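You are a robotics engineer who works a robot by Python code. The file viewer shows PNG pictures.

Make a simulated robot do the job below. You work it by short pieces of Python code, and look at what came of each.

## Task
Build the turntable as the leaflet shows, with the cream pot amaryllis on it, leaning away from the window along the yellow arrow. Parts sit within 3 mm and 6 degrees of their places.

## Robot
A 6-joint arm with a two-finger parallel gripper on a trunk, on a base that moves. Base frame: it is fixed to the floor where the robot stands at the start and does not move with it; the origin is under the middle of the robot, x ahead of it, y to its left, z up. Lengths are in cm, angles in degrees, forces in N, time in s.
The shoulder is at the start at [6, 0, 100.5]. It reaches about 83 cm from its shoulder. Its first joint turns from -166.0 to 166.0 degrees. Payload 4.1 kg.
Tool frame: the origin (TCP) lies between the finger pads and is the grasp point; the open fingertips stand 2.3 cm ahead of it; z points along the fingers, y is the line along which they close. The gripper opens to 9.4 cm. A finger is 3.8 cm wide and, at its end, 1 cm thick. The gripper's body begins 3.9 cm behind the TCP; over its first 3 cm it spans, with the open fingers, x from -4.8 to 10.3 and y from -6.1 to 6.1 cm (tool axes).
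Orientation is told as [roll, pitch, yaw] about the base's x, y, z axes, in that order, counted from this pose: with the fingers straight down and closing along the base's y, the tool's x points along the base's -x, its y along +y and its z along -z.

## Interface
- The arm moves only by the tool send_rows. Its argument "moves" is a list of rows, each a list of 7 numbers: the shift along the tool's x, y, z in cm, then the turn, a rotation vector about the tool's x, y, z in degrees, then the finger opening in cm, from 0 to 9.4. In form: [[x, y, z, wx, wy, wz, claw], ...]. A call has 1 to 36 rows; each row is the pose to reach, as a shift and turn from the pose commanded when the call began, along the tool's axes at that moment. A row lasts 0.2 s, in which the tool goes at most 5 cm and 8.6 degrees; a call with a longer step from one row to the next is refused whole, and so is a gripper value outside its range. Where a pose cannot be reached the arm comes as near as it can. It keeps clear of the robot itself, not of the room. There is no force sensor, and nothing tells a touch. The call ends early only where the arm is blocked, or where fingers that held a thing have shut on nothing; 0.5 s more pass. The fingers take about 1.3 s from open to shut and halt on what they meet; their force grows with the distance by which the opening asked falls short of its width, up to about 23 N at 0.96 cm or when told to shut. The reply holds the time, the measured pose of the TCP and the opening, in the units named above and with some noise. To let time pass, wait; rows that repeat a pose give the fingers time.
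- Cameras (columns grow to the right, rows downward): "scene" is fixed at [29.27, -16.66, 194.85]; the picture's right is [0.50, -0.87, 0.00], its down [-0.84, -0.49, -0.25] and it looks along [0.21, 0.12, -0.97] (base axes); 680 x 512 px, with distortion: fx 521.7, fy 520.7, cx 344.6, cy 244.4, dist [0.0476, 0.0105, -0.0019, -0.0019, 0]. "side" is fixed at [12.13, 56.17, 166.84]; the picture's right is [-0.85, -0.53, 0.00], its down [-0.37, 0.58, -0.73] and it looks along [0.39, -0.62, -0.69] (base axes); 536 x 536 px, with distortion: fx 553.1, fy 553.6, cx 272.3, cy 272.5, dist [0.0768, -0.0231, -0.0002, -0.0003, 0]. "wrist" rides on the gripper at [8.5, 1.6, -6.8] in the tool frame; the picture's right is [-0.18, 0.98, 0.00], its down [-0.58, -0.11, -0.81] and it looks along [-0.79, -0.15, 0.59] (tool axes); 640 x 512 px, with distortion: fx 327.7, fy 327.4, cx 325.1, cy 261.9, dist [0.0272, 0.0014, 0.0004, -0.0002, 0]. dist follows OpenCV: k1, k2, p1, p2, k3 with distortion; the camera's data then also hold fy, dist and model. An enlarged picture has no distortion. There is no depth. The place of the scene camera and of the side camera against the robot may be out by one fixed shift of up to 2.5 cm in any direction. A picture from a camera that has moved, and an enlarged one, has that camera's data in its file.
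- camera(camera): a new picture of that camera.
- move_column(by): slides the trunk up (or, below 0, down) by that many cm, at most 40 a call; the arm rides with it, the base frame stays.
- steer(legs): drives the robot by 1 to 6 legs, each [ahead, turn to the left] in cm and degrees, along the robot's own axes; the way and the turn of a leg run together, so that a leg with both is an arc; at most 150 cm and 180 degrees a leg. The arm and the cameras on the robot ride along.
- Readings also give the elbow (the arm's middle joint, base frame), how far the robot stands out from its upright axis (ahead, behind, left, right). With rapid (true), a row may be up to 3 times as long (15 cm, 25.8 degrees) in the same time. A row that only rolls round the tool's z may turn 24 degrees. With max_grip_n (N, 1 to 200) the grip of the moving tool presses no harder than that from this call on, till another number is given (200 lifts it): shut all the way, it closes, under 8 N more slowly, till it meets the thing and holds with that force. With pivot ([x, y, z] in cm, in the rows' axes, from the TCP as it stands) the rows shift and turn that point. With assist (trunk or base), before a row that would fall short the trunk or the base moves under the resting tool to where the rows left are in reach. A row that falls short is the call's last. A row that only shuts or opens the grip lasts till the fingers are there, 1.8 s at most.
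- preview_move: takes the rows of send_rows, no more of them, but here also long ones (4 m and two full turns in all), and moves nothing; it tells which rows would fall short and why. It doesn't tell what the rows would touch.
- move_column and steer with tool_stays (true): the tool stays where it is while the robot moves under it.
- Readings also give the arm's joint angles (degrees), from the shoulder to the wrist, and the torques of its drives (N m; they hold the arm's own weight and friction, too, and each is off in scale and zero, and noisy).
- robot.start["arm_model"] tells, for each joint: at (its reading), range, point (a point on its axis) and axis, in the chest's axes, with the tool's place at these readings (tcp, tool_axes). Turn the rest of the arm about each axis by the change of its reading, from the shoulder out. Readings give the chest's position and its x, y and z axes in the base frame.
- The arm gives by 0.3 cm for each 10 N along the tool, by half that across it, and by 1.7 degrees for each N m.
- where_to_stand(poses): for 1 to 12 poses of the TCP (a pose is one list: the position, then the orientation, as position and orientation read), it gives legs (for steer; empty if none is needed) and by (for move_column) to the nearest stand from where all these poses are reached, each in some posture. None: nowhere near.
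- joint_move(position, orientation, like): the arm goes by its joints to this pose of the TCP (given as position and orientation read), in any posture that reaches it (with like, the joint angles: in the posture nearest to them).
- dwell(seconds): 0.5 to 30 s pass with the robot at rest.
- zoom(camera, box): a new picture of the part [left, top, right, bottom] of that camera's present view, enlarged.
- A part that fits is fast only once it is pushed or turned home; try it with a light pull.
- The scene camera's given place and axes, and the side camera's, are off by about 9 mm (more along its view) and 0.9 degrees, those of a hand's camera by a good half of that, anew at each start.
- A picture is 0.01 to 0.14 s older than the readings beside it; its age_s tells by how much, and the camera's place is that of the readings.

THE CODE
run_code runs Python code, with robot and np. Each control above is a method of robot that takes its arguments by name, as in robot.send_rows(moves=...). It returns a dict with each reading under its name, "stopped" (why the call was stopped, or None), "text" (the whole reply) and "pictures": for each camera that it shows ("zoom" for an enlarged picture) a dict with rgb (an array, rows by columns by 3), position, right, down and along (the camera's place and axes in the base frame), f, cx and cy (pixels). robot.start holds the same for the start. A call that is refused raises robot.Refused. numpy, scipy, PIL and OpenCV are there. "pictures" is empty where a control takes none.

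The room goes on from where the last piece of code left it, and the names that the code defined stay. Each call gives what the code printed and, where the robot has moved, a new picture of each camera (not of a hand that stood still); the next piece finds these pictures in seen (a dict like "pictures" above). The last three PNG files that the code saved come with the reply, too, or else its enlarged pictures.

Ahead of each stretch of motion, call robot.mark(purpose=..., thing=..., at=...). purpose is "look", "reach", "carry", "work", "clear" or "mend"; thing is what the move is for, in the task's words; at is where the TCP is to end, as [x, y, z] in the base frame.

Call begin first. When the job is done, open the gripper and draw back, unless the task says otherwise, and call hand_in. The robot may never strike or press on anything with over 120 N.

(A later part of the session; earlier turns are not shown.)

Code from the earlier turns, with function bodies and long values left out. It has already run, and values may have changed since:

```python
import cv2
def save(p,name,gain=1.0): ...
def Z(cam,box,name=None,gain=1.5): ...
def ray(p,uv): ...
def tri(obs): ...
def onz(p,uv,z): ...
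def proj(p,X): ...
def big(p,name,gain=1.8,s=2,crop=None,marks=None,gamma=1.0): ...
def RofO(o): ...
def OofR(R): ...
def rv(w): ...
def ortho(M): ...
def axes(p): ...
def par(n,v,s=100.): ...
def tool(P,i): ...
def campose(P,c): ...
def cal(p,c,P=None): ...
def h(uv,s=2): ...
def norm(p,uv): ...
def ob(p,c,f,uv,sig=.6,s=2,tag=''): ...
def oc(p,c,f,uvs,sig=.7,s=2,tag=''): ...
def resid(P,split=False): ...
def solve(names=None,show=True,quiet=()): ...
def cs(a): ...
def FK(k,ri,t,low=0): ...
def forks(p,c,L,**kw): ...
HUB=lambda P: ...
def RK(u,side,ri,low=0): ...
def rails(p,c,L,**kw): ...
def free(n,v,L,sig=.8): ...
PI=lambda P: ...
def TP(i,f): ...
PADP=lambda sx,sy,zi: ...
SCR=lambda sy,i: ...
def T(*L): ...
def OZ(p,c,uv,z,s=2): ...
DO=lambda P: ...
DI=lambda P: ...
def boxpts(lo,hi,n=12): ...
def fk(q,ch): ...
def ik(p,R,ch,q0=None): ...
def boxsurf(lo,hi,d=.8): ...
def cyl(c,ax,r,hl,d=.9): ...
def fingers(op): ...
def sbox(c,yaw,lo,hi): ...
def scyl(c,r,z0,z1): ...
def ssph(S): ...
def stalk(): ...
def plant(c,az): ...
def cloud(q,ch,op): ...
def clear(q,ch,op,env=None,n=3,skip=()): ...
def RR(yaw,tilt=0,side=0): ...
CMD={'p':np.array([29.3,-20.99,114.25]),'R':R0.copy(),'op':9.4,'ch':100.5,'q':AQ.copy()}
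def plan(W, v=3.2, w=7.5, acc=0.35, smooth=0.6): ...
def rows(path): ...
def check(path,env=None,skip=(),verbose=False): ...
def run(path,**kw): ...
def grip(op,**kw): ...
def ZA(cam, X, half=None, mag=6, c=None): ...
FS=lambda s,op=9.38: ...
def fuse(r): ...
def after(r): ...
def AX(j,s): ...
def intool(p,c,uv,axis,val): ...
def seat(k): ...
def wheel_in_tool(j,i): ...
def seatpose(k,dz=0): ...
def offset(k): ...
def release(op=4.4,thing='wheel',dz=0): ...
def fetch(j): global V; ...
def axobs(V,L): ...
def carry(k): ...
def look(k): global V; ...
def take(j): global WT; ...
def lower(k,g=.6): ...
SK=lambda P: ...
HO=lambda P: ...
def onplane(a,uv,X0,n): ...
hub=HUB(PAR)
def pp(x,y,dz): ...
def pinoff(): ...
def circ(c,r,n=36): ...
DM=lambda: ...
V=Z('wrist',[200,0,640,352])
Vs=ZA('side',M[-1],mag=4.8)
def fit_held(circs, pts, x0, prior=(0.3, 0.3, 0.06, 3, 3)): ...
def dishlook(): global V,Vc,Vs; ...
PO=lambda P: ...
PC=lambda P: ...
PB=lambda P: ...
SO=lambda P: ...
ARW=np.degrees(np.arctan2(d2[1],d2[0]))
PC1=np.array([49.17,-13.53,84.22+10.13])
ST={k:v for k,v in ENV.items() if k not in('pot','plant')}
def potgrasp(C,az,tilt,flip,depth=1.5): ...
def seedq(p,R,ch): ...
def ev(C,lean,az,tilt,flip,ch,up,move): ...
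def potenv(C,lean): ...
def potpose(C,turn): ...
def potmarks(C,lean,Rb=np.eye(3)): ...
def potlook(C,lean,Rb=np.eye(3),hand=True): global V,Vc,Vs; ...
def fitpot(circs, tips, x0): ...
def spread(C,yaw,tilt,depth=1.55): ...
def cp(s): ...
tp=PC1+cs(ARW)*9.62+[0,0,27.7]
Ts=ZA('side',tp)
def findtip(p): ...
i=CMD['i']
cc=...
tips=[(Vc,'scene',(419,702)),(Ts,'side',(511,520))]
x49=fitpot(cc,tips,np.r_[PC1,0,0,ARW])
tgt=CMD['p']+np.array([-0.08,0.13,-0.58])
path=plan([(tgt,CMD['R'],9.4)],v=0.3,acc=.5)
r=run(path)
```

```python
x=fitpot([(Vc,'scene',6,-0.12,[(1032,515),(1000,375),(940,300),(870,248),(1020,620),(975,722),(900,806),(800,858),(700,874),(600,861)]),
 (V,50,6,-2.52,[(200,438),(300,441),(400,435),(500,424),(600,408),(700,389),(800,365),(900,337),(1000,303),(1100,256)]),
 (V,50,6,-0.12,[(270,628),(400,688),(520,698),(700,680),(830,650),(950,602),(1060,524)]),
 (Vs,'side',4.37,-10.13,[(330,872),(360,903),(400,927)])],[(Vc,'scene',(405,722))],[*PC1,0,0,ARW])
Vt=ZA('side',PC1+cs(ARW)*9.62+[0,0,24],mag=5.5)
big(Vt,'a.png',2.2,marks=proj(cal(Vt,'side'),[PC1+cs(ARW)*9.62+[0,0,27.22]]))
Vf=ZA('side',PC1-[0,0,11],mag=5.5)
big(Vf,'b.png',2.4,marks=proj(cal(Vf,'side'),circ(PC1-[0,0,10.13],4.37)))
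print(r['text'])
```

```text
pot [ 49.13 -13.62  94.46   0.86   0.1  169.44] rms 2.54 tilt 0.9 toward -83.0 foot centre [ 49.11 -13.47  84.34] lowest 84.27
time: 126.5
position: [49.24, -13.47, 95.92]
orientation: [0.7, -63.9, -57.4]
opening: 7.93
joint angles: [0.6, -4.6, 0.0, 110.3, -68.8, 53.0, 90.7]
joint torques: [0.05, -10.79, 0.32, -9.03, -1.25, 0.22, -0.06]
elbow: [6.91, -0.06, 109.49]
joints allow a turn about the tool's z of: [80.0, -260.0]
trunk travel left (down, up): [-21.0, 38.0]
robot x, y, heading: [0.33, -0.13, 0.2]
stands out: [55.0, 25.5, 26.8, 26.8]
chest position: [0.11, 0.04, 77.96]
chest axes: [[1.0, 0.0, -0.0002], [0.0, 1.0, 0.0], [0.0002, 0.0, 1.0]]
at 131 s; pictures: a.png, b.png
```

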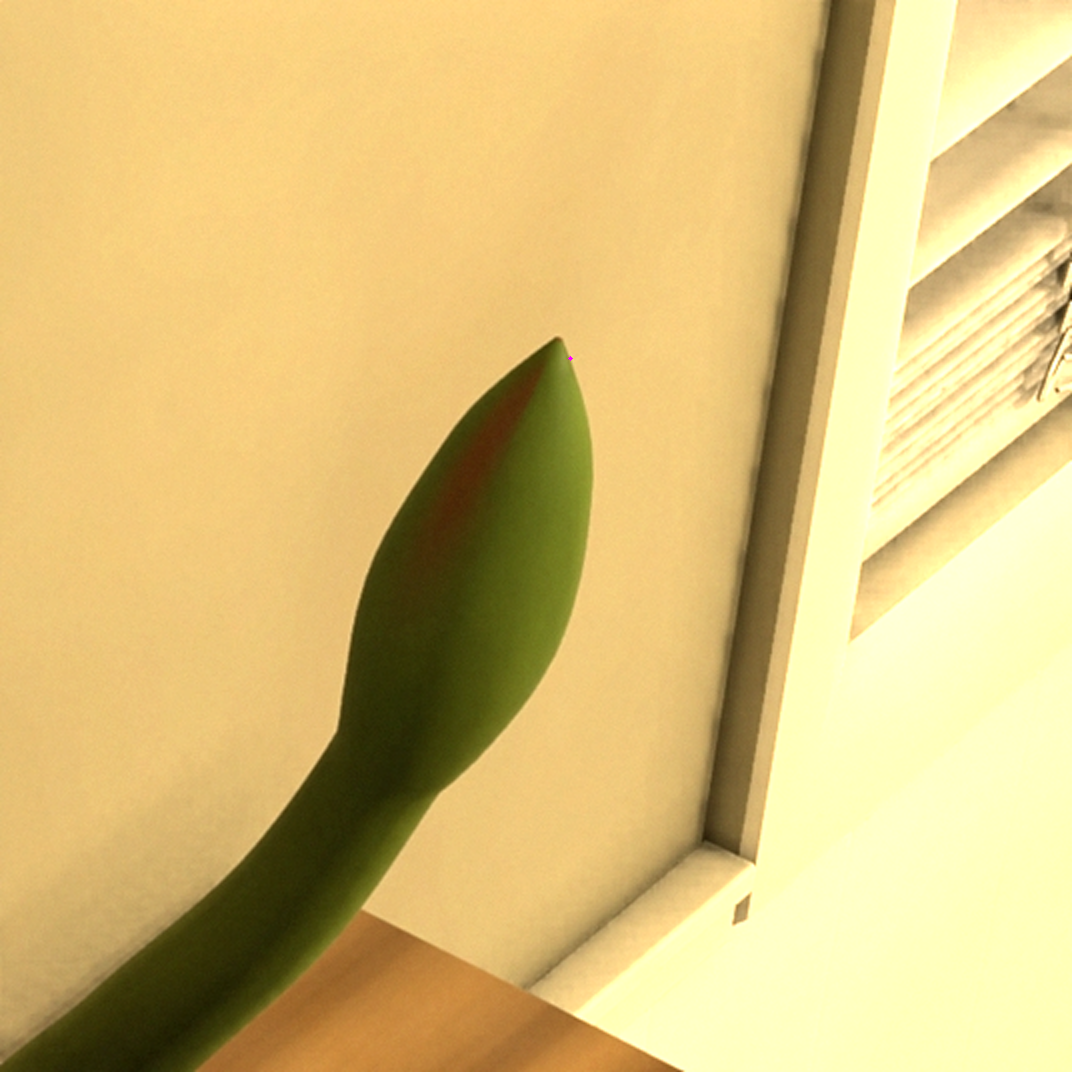

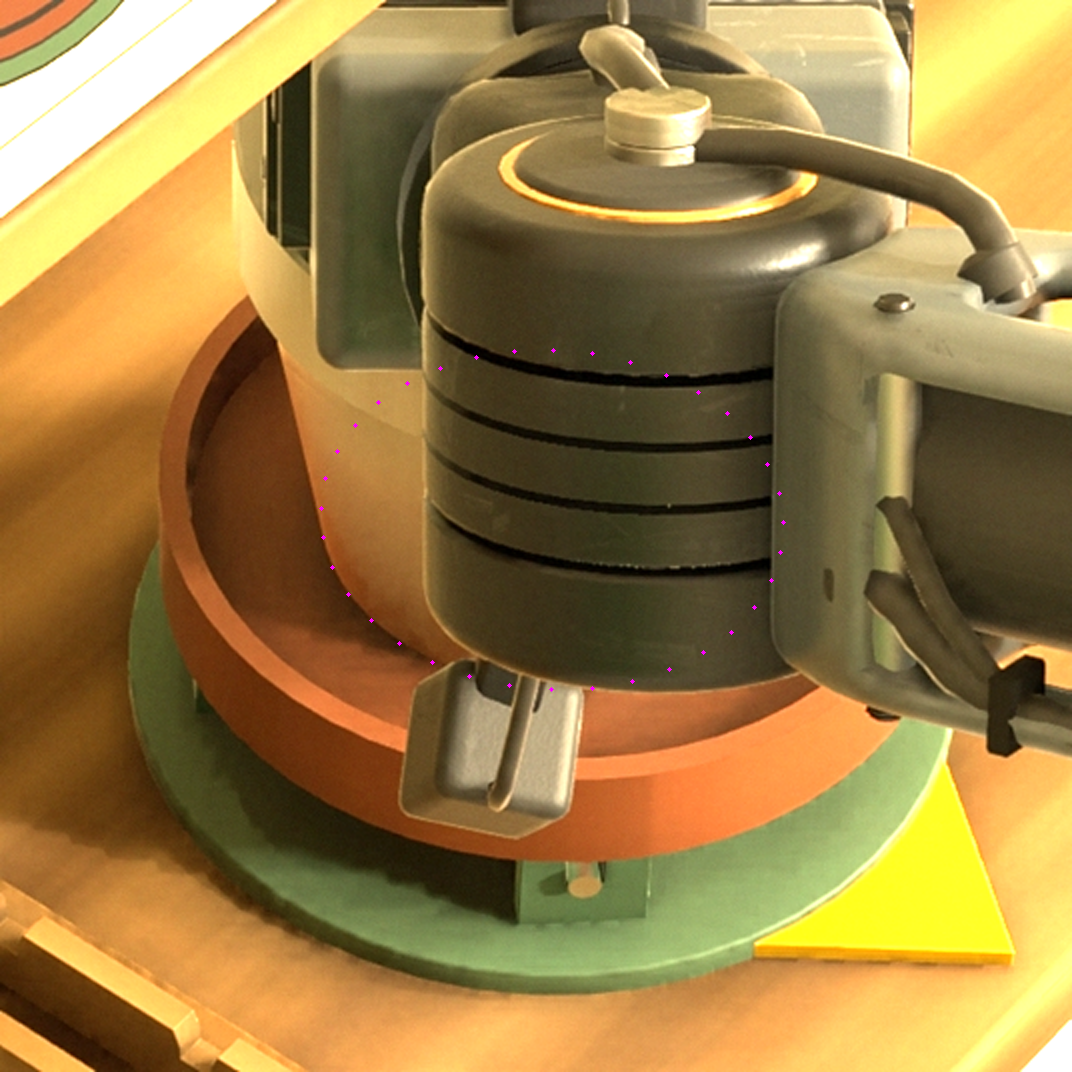

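```python
x=fitpot([(Vc,'scene',6,-0.12,[(1032,515),(1000,375),(940,300),(870,248),(1020,620),(975,722),(900,806),(800,858),(700,874),(600,861)]),
 (Vs,'side',6,-0.12,[(425,186),(478,180),(700,207),(760,243)]),
 (Vf,'side',6,-2.52,[(250,300),(278,340)]),
 (Vf,'side',4.37,-10.13,[(352,593),(376,618),(402,638),(436,658)])],[(Vc,'scene',(405,722)),(Vt,'side',(559,338))],[*PC1,0,0,ARW])
print(ST.keys())
p0=CMD['p'].copy();R0_=CMD['R'].copy();zt=R0_[:,2]
E=potenv(PC1,ARW)
W=[(p0-zt*3+[0,0,.2],R0_,6.8),(p0-zt*6+[-.5,-.2,-.5],RR(-50,68),7.5),(np.array([42.0,-7.5,99.]),RR(-35,70),9.4),(np.array([33.0,-3,99.]),RR(-20,60),9.4)]
path=plan(W,v=2.2)
path=[(p,R,min(o,6.8) if i<4 else o) for i,(p,R,o) in enumerate(path)]
check(path,E,verbose=True)
```

```text
pot [ 49.19 -13.66  94.44   0.71   0.18 169.61] rms 3.16 tilt 0.7 toward -76.0 foot centre [ 49.15 -13.53  84.31] lowest 84.25
dict_keys(['shelf', 'leaflet', 'post', 'wall', 'table', 'counter', 'can', 'dish'])
[ 49.2 -13.4  96.2] [  0.  -5.   0. 110. -68.  54.  90.] [(0.3, 'fing', 'pot'), (0.6, 'fing', 'plant'), (1.0, 'body', 'plant')]
[ 48.7 -12.6  96.7] [ -1.  -6.   0. 110. -68.  55.  90.] [(0.4, 'fing', 'pot'), (0.6, 'fing', 'plant'), (1.7, 'body', 'plant')]
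[ 47.8 -11.4  97.4] [ -3.  -8.   0. 111. -68.  56.  89.] [(0.6, 'fing', 'pot'), (1.0, 'fing', 'plant'), (2.5, 'wr', 'shelf')]
[ 46.5 -10.   98. ] [ -5. -12.   0. 115. -70.  55.  90.] [(1.0, 'fing', 'pot'), (2.0, 'fing', 'plant'), (4.1, 'body', 'pot')]
[44.9 -8.9 98.4] [ -6. -18.   0. 121. -72.  50.  89.] [(1.4, 'fing', 'pot'), (3.7, 'fing', 'plant'), (4.9, 'body', 'shelf')]
[43.1 -8.  98.8] [ -6. -24.   0. 125. -72.  44.  85.] [(2.6, 'fing', 'pot'), (5.1, 'fing', 'plant'), (6.2, 'body', 'shelf')]
[41.2 -7.1 99. ] [ -6. -29.   0. 128. -68.  40.  78.] [(4.0, 'fing', 'pot'), (6.4, 'fing', 'plant'), (7.2, 'body', 'shelf')]
[39.4 -6.2 99. ] [ -6. -34.   0. 130. -61.  39.  70.] [(5.7, 'fing', 'pot'), (7.9, 'fing', 'plant'), (8.4, 'body', 'shelf')]
[37.6 -5.3 99. ] [ -7. -38.   0. 131. -54.  40.  63.] [(7.3, 'fing', 'pot'), (9.4, 'fing', 'plant'), (9.7, 'body', 'shelf')]
[35.7 -4.4 99. ] [ -8. -42.   0. 132. -47.  41.  55.] [(8.9, 'fing', 'pot'), (10.9, 'fing', 'shelf'), (11.0, 'fing', 'plant')]
[34.2 -3.6 99. ] [ -9. -45.   0. 133. -42.  43.  49.] [(10.1, 'fing', 'pot'), (11.8, 'fing', 'shelf'), (12.3, 'fing', 'plant')]
[33.3 -3.2 99. ] [-10. -47.   0. 133. -39.  44.  46.] [(10.9, 'fing', 'pot'), (12.4, 'fing', 'shelf'), (13.1, 'fing', 'plant')]
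[33. -3. 99.] [-10. -47.   0. 133. -38.  45.  45.] [(11.1, 'fing', 'pot'), (12.6, 'fing', 'shelf'), (13.3, 'fing', 'plant')]
13 rows; clear [(0.3, ('fing', 'pot')), (0.6, ('fing', 'plant')), (1.0, ('body', 'plant')), (1.2, ('body', 'pot')), (2.0, ('wr', 'shelf'))]
at 131 s; pictures: none, as the robot has not moved
```

```python
robot.mark(purpose='clear',thing='cream pot amaryllis',at=[33.0,-3.0,99.0])
r=grip(6.8)
potlook(PC1,ARW)
Vt=ZA('side',PC1+cs(ARW)*9.62+[0,0,24],mag=5.5)
big(Vt,'a.png',2.2,marks=proj(cal(Vt,'side'),[PC1+cs(ARW)*9.62+[0,0,27.22]]))
```

```text
pose 51 t 131.7 stop None cmd [ 49.38 -13.61  96.01] err [-0.18  0.08 -0.05] ori [  0.6 -63.8 -57.2] cmd [  0.  -63.5 -57. ] op 6.97 chest [0.09, 0.04, 77.95] tq [0.47, -8.08, 0.36, -8.37, -0.69, 0.01, 0.01]
at 132 s; pictures: scene, wrist, side, b.png, c.png, a.png
```

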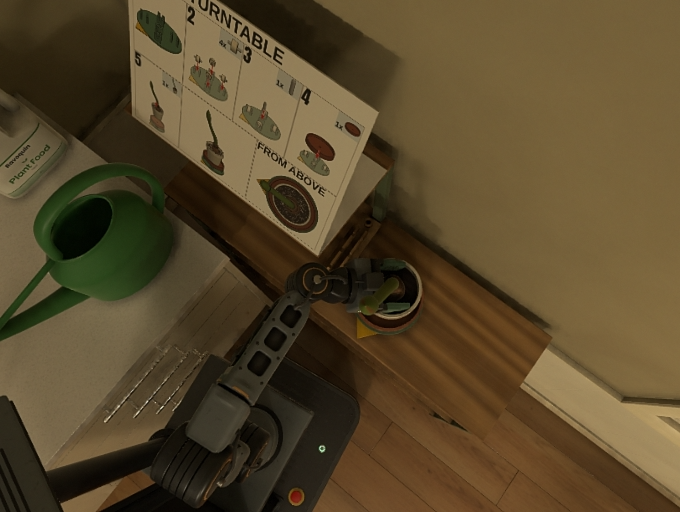

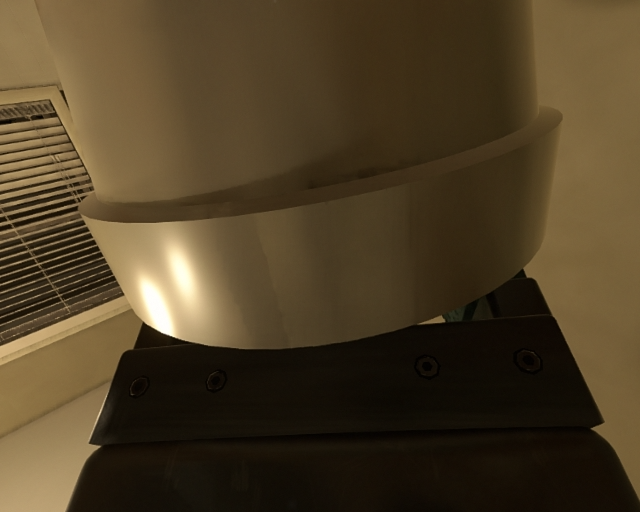

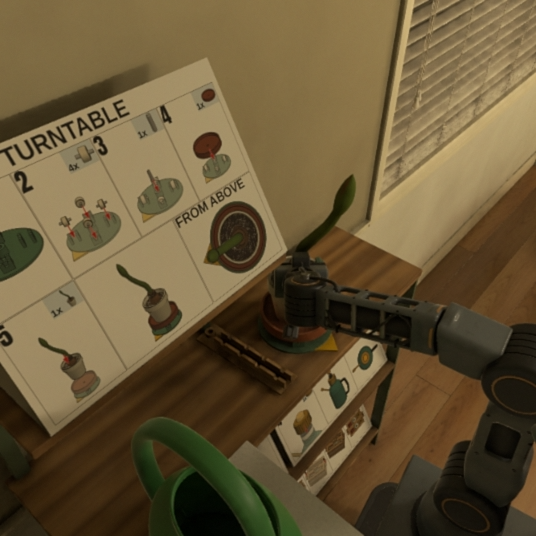

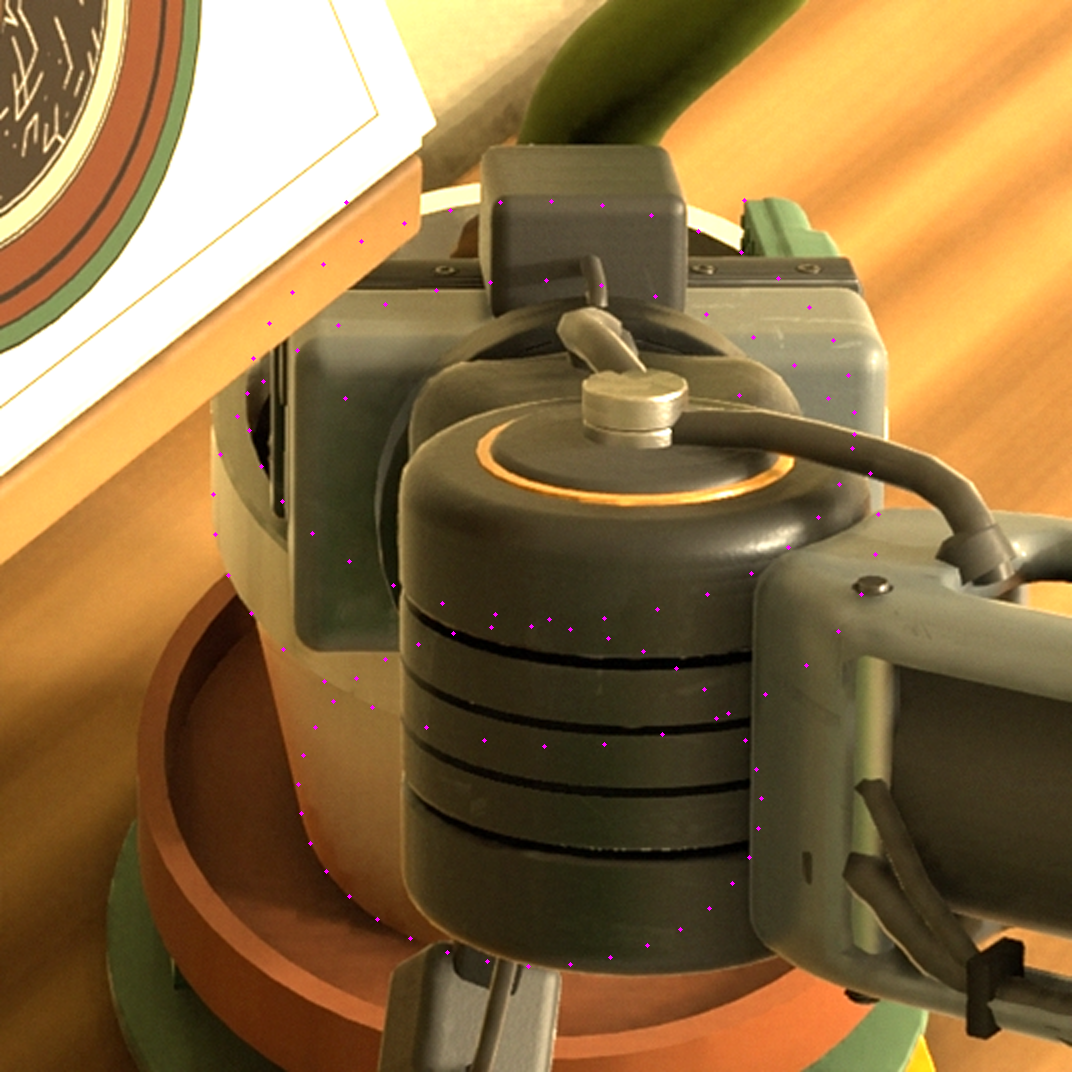

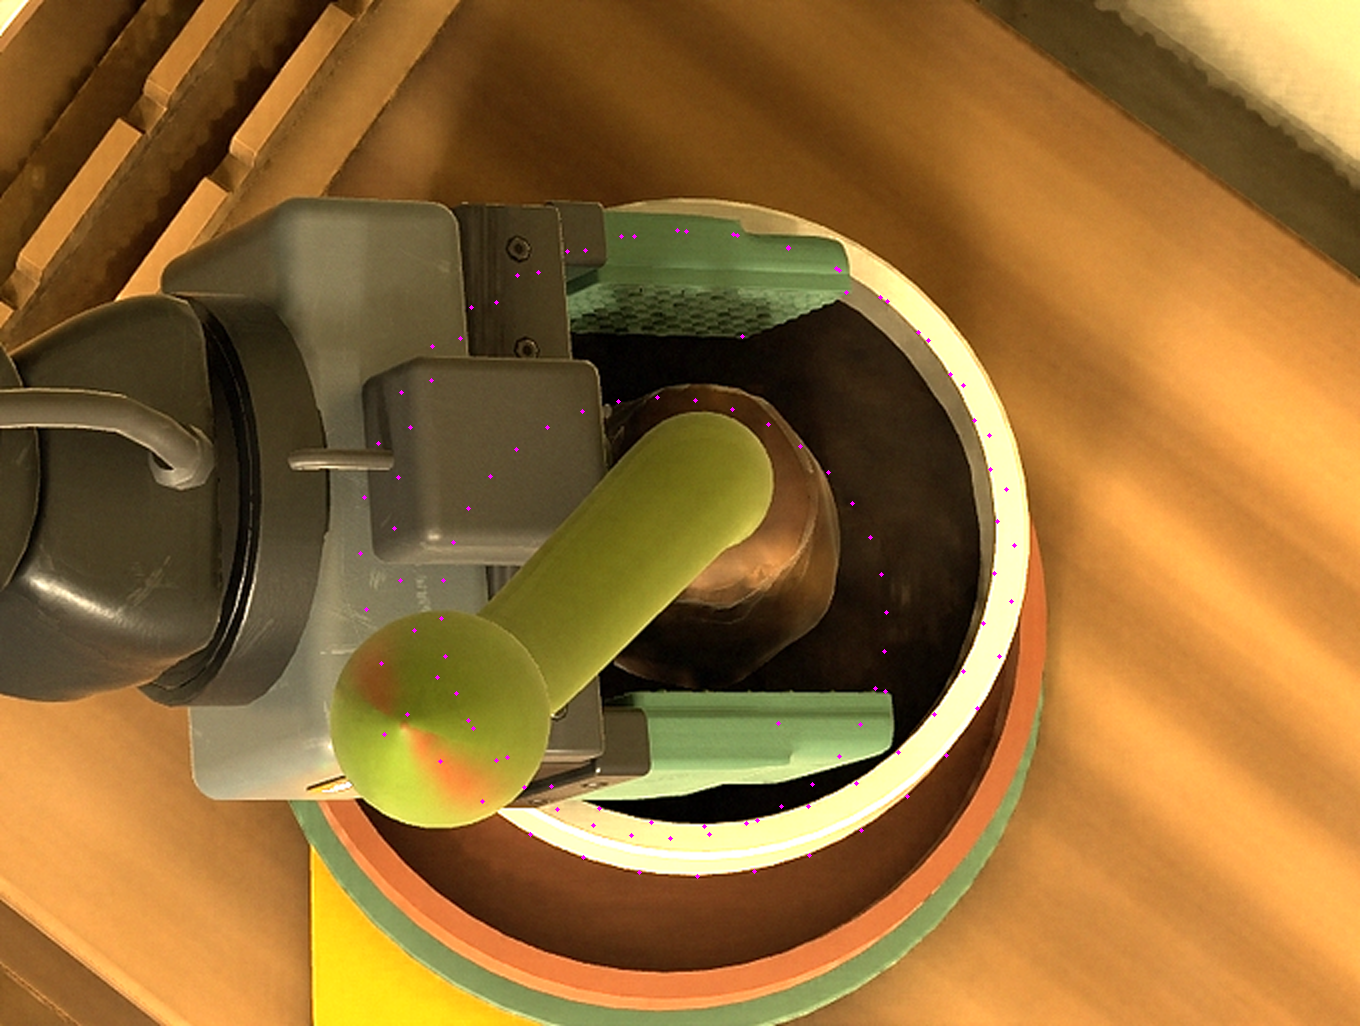

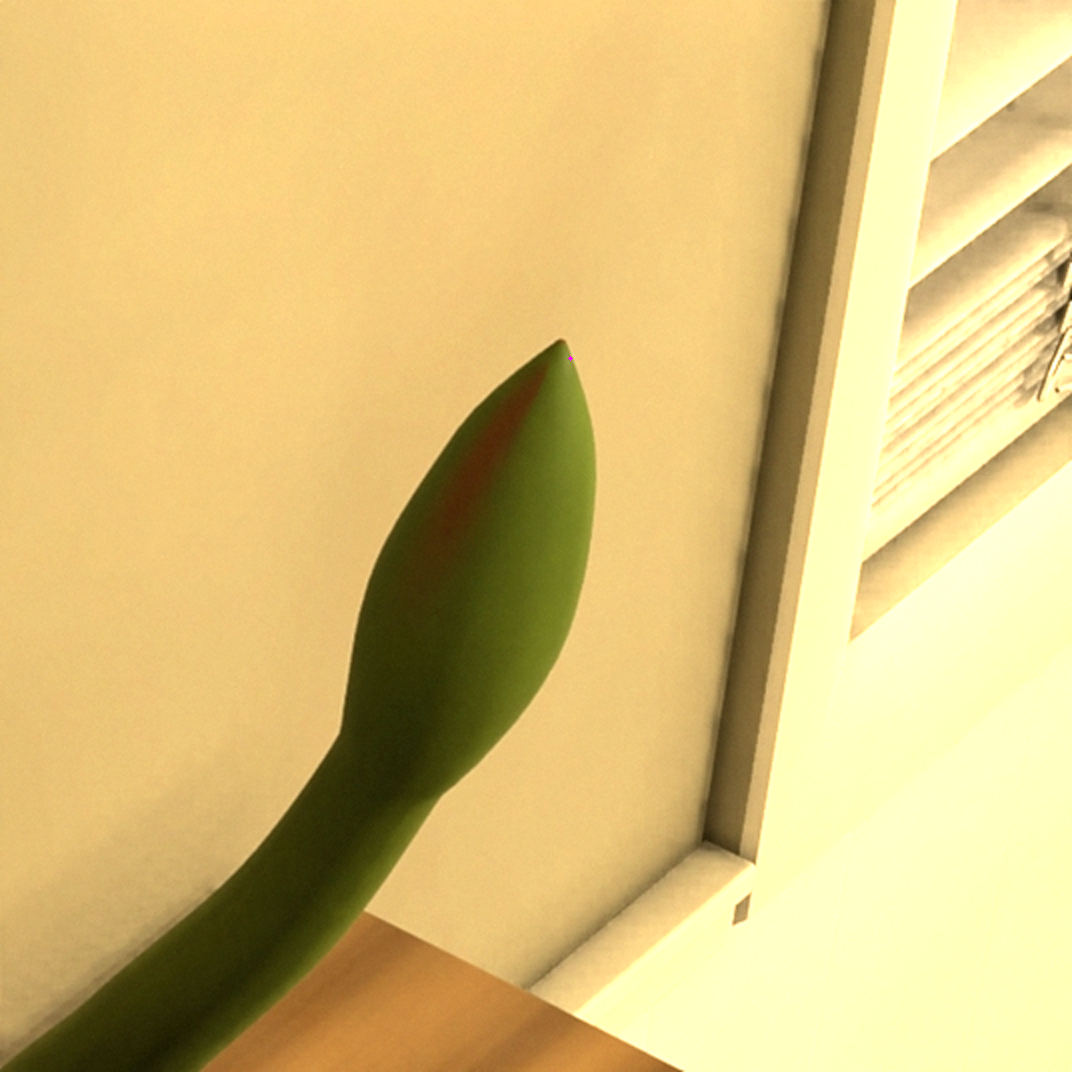

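```python
W=[(p0-zt*3+[0,0,.45],RR(-56.5,64.5),6.8),(p0-zt*6+[-.5,-.2,0.],RR(-50,69),6.8),(np.array([42.0,-7.5,99.3]),RR(-37,70),8.0),(np.array([33.0,-3,99.]),RR(-25,62),9.4)]
path=plan(W,v=2.4,acc=.3)
check(path,E,verbose=True)
print(robot.preview_move(moves=rows(path))['text'])
```

```text
[ 49.2 -13.4  96.2] [  0.  -5.   0. 110. -68.  54.  90.] [(0.3, 'fing', 'pot'), (0.6, 'fing', 'plant'), (1.0, 'body', 'plant')]
[ 48.7 -12.6  96.8] [ -1.  -6.   0. 110. -68.  55.  90.] [(0.5, 'fing', 'pot'), (0.6, 'fing', 'plant'), (1.7, 'body', 'plant')]
[ 47.8 -11.4  97.6] [ -3.  -8.   0. 112. -69.  56.  90.] [(0.7, 'fing', 'pot'), (1.0, 'fing', 'plant'), (2.6, 'wr', 'shelf')]
[46.3 -9.8 98.4] [ -6. -13.   0. 116. -72.  54.  90.] [(1.5, 'fing', 'pot'), (2.3, 'fing', 'plant'), (4.2, 'body', 'shelf')]
[44.4 -8.6 98.9] [ -7. -19.   0. 121. -73.  50.  88.] [(2.0, 'fing', 'pot'), (3.8, 'fing', 'plant'), (5.1, 'body', 'shelf')]
[42.2 -7.6 99.2] [ -7. -26.   0. 126. -71.  45.  83.] [(3.3, 'fing', 'pot'), (5.4, 'fing', 'plant'), (6.4, 'body', 'shelf')]
[40.1 -6.5 99.2] [ -8. -31.   0. 129. -66.  43.  77.] [(5.2, 'fing', 'pot'), (7.2, 'fing', 'plant'), (7.6, 'body', 'shelf')]
[38.  -5.5 99.2] [-10. -36.   0. 131. -60.  44.  71.] [(7.2, 'fing', 'pot'), (9.2, 'fing', 'plant'), (9.3, 'body', 'shelf')]
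[35.9 -4.4 99.1] [-12. -41.   0. 132. -55.  46.  65.] [(9.1, 'fing', 'pot'), (10.5, 'fing', 'shelf'), (11.0, 'body', 'shelf')]
[34.3 -3.6 99. ] [-14. -44.   0. 133. -51.  48.  61.] [(10.5, 'fing', 'pot'), (11.5, 'fing', 'shelf'), (12.4, 'body', 'shelf')]
[33.3 -3.2 99. ] [-15. -46.   0. 134. -50.  49.  59.] [(11.3, 'fing', 'pot'), (12.1, 'fing', 'shelf'), (13.3, 'body', 'shelf')]
[33. -3. 99.] [-16. -47.   0. 134. -49.  50.  59.] [(11.6, 'fing', 'pot'), (12.3, 'fing', 'shelf'), (13.6, 'body', 'shelf')]
12 rows; clear [(0.3, ('fing', 'pot')), (0.6, ('fing', 'plant')), (1.0, ('body', 'plant')), (1.3, ('body', 'pot')), (2.1, ('wr', 'shelf'))]
would fall short: row 7, 8, 9, 10, 11, 12 (row 7: the arm would meet the robot's body; short by 1.3 cm and 2.0 degrees; no clear posture reaches the last pose from here; it does with the base 10.0 cm ahead and 0.0 to the left; with assist the robot looks for a place from which the rows are in reach)
at 132 s; pictures: scene, wrist, side
```

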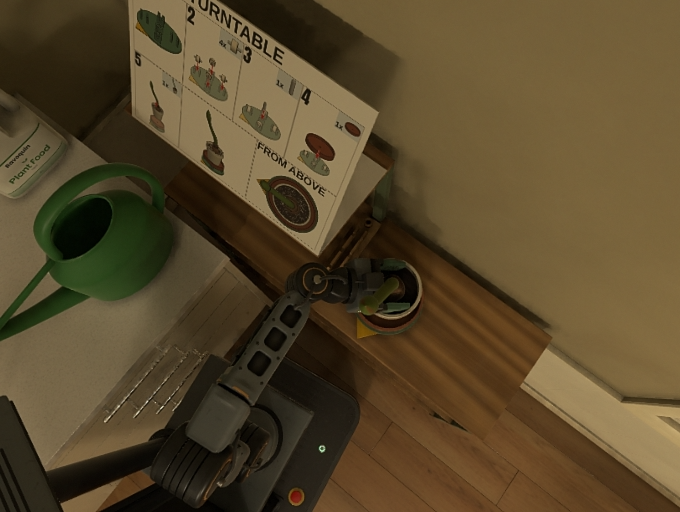

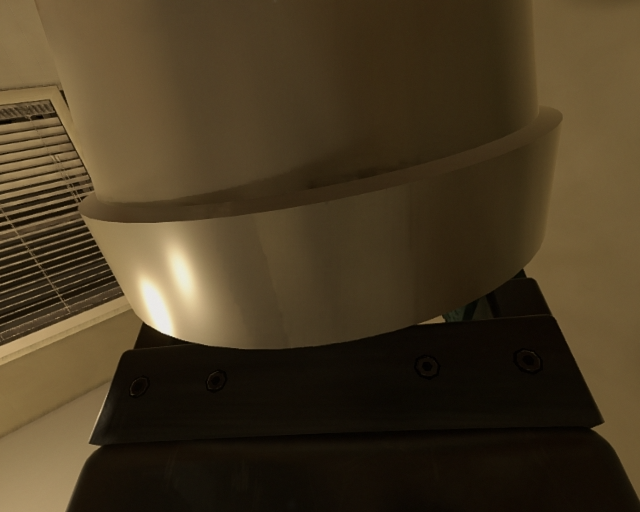

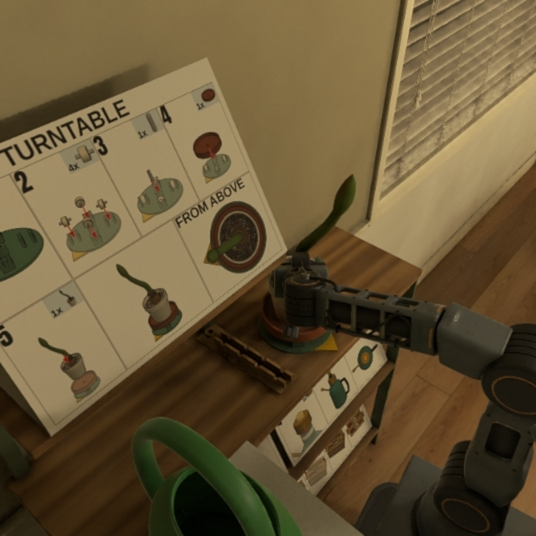

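```python
res=[]
for X in (34,36,38,40):
  for Y in (-4,-1,2,5):
    for Zz in (97,100):
      for yaw in (-75,-60,-45):
        for tl in (45,55,68):
            p=np.array([X,Y,Zz],float);q,e=ik(p,RR(yaw,tl),CMD['ch'],CMD['q'])
            if e<.05 and q[1]>-24:
                c=clear(q,CMD['ch'],9.4,E,3);res.append((c[0][0],X,Y,Zz,yaw,tl,q.round(0).tolist(),c))
res.sort(key=lambda a:-a[0])
for a in res[:20]: print(a)
```

```text
(8.3, 36, -1, 97, -60, 45, [-23.0, -22.0, 0.0, 116.0, -45.0, 82.0, 88.0], [(8.3, 'cam', 'counter'), (8.6, 'wr', 'can'), (8.8, 'fing', 'pot')])
(8.0, 34, -4, 100, -75, 55, [-22.0, -21.0, 0.0, 114.0, -55.0, 94.0, 97.0], [(8.0, 'fing', 'shelf'), (8.2, 'body', 'shelf'), (8.2, 'fing', 'pot')])
(7.6, 34, -4, 100, -75, 45, [-18.0, -21.0, 0.0, 110.0, -45.0, 93.0, 92.0], [(7.6, 'body', 'shelf'), (7.7, 'fing', 'shelf'), (8.1, 'fing', 'pot')])
(7.6, 40, -1, 97, -45, 68, [-25.0, -23.0, 0.0, 127.0, -72.0, 67.0, 96.0], [(7.6, 'fing', 'pot'), (8.7, 'body', 'shelf'), (9.2, 'wr', 'can')])
(7.4, 34, -4, 100, -75, 68, [-27.0, -20.0, 0.0, 119.0, -66.0, 97.0, 103.0], [(7.4, 'wr', 'can'), (8.0, 'fing', 'pot'), (8.7, 'fing', 'shelf')])
(7.4, 34, -1, 97, -75, 45, [-24.0, -19.0, 0.0, 114.0, -44.0, 93.0, 100.0], [(7.4, 'wr', 'can'), (7.6, 'cam', 'counter'), (8.6, 'fing', 'pot')])
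(7.4, 36, -1, 97, -75, 45, [-23.0, -16.0, 0.0, 111.0, -45.0, 92.0, 99.0], [(7.4, 'body', 'shelf'), (7.4, 'cam', 'counter'), (7.4, 'wr', 'can')])
(7.4, 36, -1, 97, -60, 55, [-27.0, -22.0, 0.0, 120.0, -56.0, 83.0, 95.0], [(7.4, 'wr', 'can'), (7.5, 'cam', 'counter'), (8.9, 'fing', 'pot')])
(7.3, 34, -1, 100, -75, 45, [-24.0, -19.0, 0.0, 108.0, -45.0, 97.0, 96.0], [(7.3, 'wr', 'can'), (7.9, 'body', 'shelf'), (7.9, 'fing', 'shelf')])
(7.3, 36, -1, 100, -60, 45, [-23.0, -21.0, 0.0, 110.0, -45.0, 85.0, 84.0], [(7.3, 'body', 'shelf'), (7.3, 'fing', 'shelf'), (8.4, 'body', 'leaflet')])
(7.3, 36, -1, 100, -60, 55, [-27.0, -22.0, 0.0, 115.0, -55.0, 86.0, 91.0], [(7.3, 'wr', 'can'), (7.8, 'fing', 'shelf'), (8.0, 'body', 'shelf')])
(7.3, 38, 2, 97, -45, 45, [-25.0, -22.0, 0.0, 116.0, -44.0, 73.0, 79.0], [(7.3, 'cam', 'counter'), (7.7, 'wr', 'can'), (8.2, 'body', 'shelf')])
(7.2, 38, -1, 97, -60, 45, [-21.0, -18.0, 0.0, 113.0, -45.0, 80.0, 87.0], [(7.2, 'body', 'shelf'), (7.9, 'fing', 'pot'), (8.1, 'cam', 'counter')])
(7.2, 38, -1, 97, -60, 55, [-25.0, -19.0, 0.0, 117.0, -56.0, 81.0, 94.0], [(7.2, 'cam', 'counter'), (7.2, 'wr', 'can'), (8.1, 'fing', 'pot')])
(7.2, 40, -1, 97, -45, 55, [-21.0, -22.0, 0.0, 120.0, -55.0, 66.0, 83.0], [(7.2, 'fing', 'pot'), (7.4, 'body', 'shelf'), (8.9, 'body', 'leaflet')])
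(7.1, 38, -4, 100, -60, 68, [-23.0, -21.0, 0.0, 120.0, -69.0, 80.0, 96.0], [(7.1, 'fing', 'pot'), (7.3, 'body', 'shelf'), (7.4, 'fing', 'shelf')])
(7.0, 34, -4, 97, -75, 68, [-27.0, -19.0, 0.0, 124.0, -66.0, 95.0, 108.0], [(7.0, 'fing', 'pot'), (7.6, 'wr', 'can'), (9.2, 'fore', 'can')])
(6.9, 36, -4, 100, -60, 45, [-16.0, -23.0, 0.0, 112.0, -44.0, 81.0, 79.0], [(6.9, 'body', 'shelf'), (7.1, 'fing', 'shelf'), (8.0, 'body', 'leaflet')])
(6.8, 36, -4, 100, -75, 68, [-25.0, -17.0, 0.0, 117.0, -67.0, 95.0, 103.0], [(6.8, 'fing', 'pot'), (7.3, 'wr', 'can'), (7.6, 'body', 'shelf')])
(6.8, 36, -1, 97, -60, 68, [-31.0, -22.0, 0.0, 126.0, -68.0, 86.0, 104.0], [(6.8, 'wr', 'can'), (8.1, 'cam', 'counter'), (9.0, 'fore', 'can')])
at 132 s; pictures: none, as the robot has not moved
```

```python
END=np.array([36.5,-1.5,98.6])
W=[(p0-zt*3+[0,0,.45],RR(-56.5,64.5),6.8),(p0-zt*6+[-.6,-.2,0.],RR(-53,67),6.8),(np.array([42.0,-6.3,99.2]),RR(-53,64),8.0),(END,RR(-59,50),9.4)]
path=plan(W,v=2.4,acc=.3)
check(path,E,verbose=True)
print(robot.preview_move(moves=rows(path))['text'])
```

```text
[ 49.2 -13.4  96.2] [  0.  -5.   0. 110. -68.  54.  90.] [(0.4, 'fing', 'pot'), (0.6, 'fing', 'plant'), (1.0, 'body', 'plant')]
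[ 48.8 -12.8  96.7] [ -1.  -6.   0. 110. -68.  55.  90.] [(0.4, 'fing', 'pot'), (0.6, 'fing', 'plant'), (1.5, 'body', 'plant')]
[ 48.  -11.7  97.4] [ -3.  -7.   0. 111. -68.  56.  90.] [(0.7, 'fing', 'pot'), (0.9, 'fing', 'plant'), (2.3, 'wr', 'shelf')]
[ 46.8 -10.3  98.2] [ -5. -10.   0. 113. -69.  58.  90.] [(1.2, 'fing', 'pot'), (1.9, 'fing', 'plant'), (3.5, 'wr', 'shelf')]
[45.2 -8.8 98.7] [ -8. -14.   0. 115. -69.  59.  90.] [(1.7, 'fing', 'pot'), (3.2, 'fing', 'plant'), (3.6, 'body', 'shelf')]
[43.5 -7.5 99. ] [-11. -17.   0. 117. -67.  62.  89.] [(2.5, 'fing', 'pot'), (4.2, 'body', 'shelf'), (4.7, 'fing', 'plant')]
[41.8 -6.1 99.1] [-14. -19.   0. 117. -64.  66.  88.] [(4.1, 'fing', 'pot'), (4.9, 'body', 'shelf'), (6.3, 'body', 'leaflet')]
[40.1 -4.7 99. ] [-17. -20.   0. 117. -60.  71.  87.] [(5.7, 'body', 'shelf'), (5.8, 'fing', 'pot'), (7.1, 'body', 'leaflet')]
[38.6 -3.3 98.8] [-20. -21.   0. 116. -55.  76.  87.] [(6.6, 'body', 'shelf'), (7.2, 'fing', 'pot'), (7.8, 'fing', 'shelf')]
[37.4 -2.3 98.7] [-22. -21.   0. 116. -52.  79.  87.] [(7.4, 'body', 'shelf'), (8.1, 'fing', 'pot'), (8.1, 'fing', 'shelf')]
[36.7 -1.7 98.6] [-23. -22.   0. 115. -51.  81.  87.] [(7.9, 'body', 'shelf'), (8.4, 'fing', 'shelf'), (8.6, 'wr', 'can')]
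[36.5 -1.5 98.6] [-23. -22.   0. 115. -50.  82.  88.] [(8.1, 'body', 'shelf'), (8.5, 'fing', 'shelf'), (8.5, 'wr', 'can')]
12 rows; clear [(0.4, ('fing', 'pot')), (0.6, ('fing', 'plant')), (1.0, ('body', 'plant')), (1.2, ('body', 'pot')), (2.1, ('wr', 'shelf'))]
every row is in reach
at 132 s; pictures: scene, wrist, side
```

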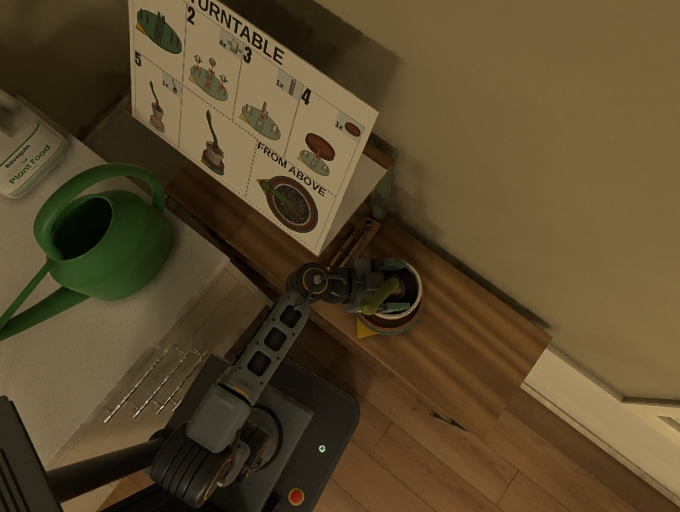

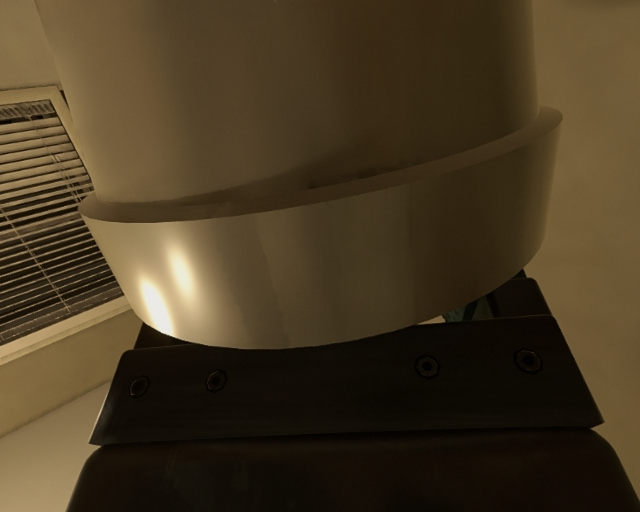

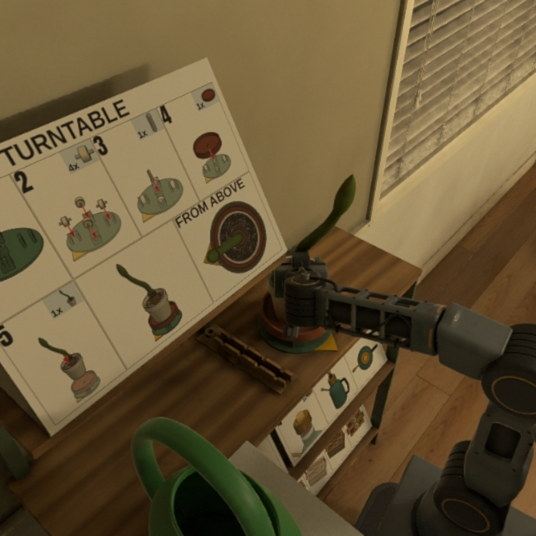

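```python
robot.mark(purpose='clear',thing='cream pot amaryllis',at=[float(a) for a in END])
r=run(path)
potlook(PC1,ARW,hand=False)
```

```text
pose 52 t 134.5 stop None cmd [36.5 -1.5 98.6] err [-0.18  0.05 -0.09] ori [ -0.3 -50.1 -58.8] cmd [ -0. -50. -59.] op 9.42 chest [0.08, 0.04, 77.95] tq [0.7, -3.93, 0.43, -7.57, -0.74, 0.01, 0.05]
at 134 s; pictures: scene, wrist, side, a.png, b.png, c.png
```

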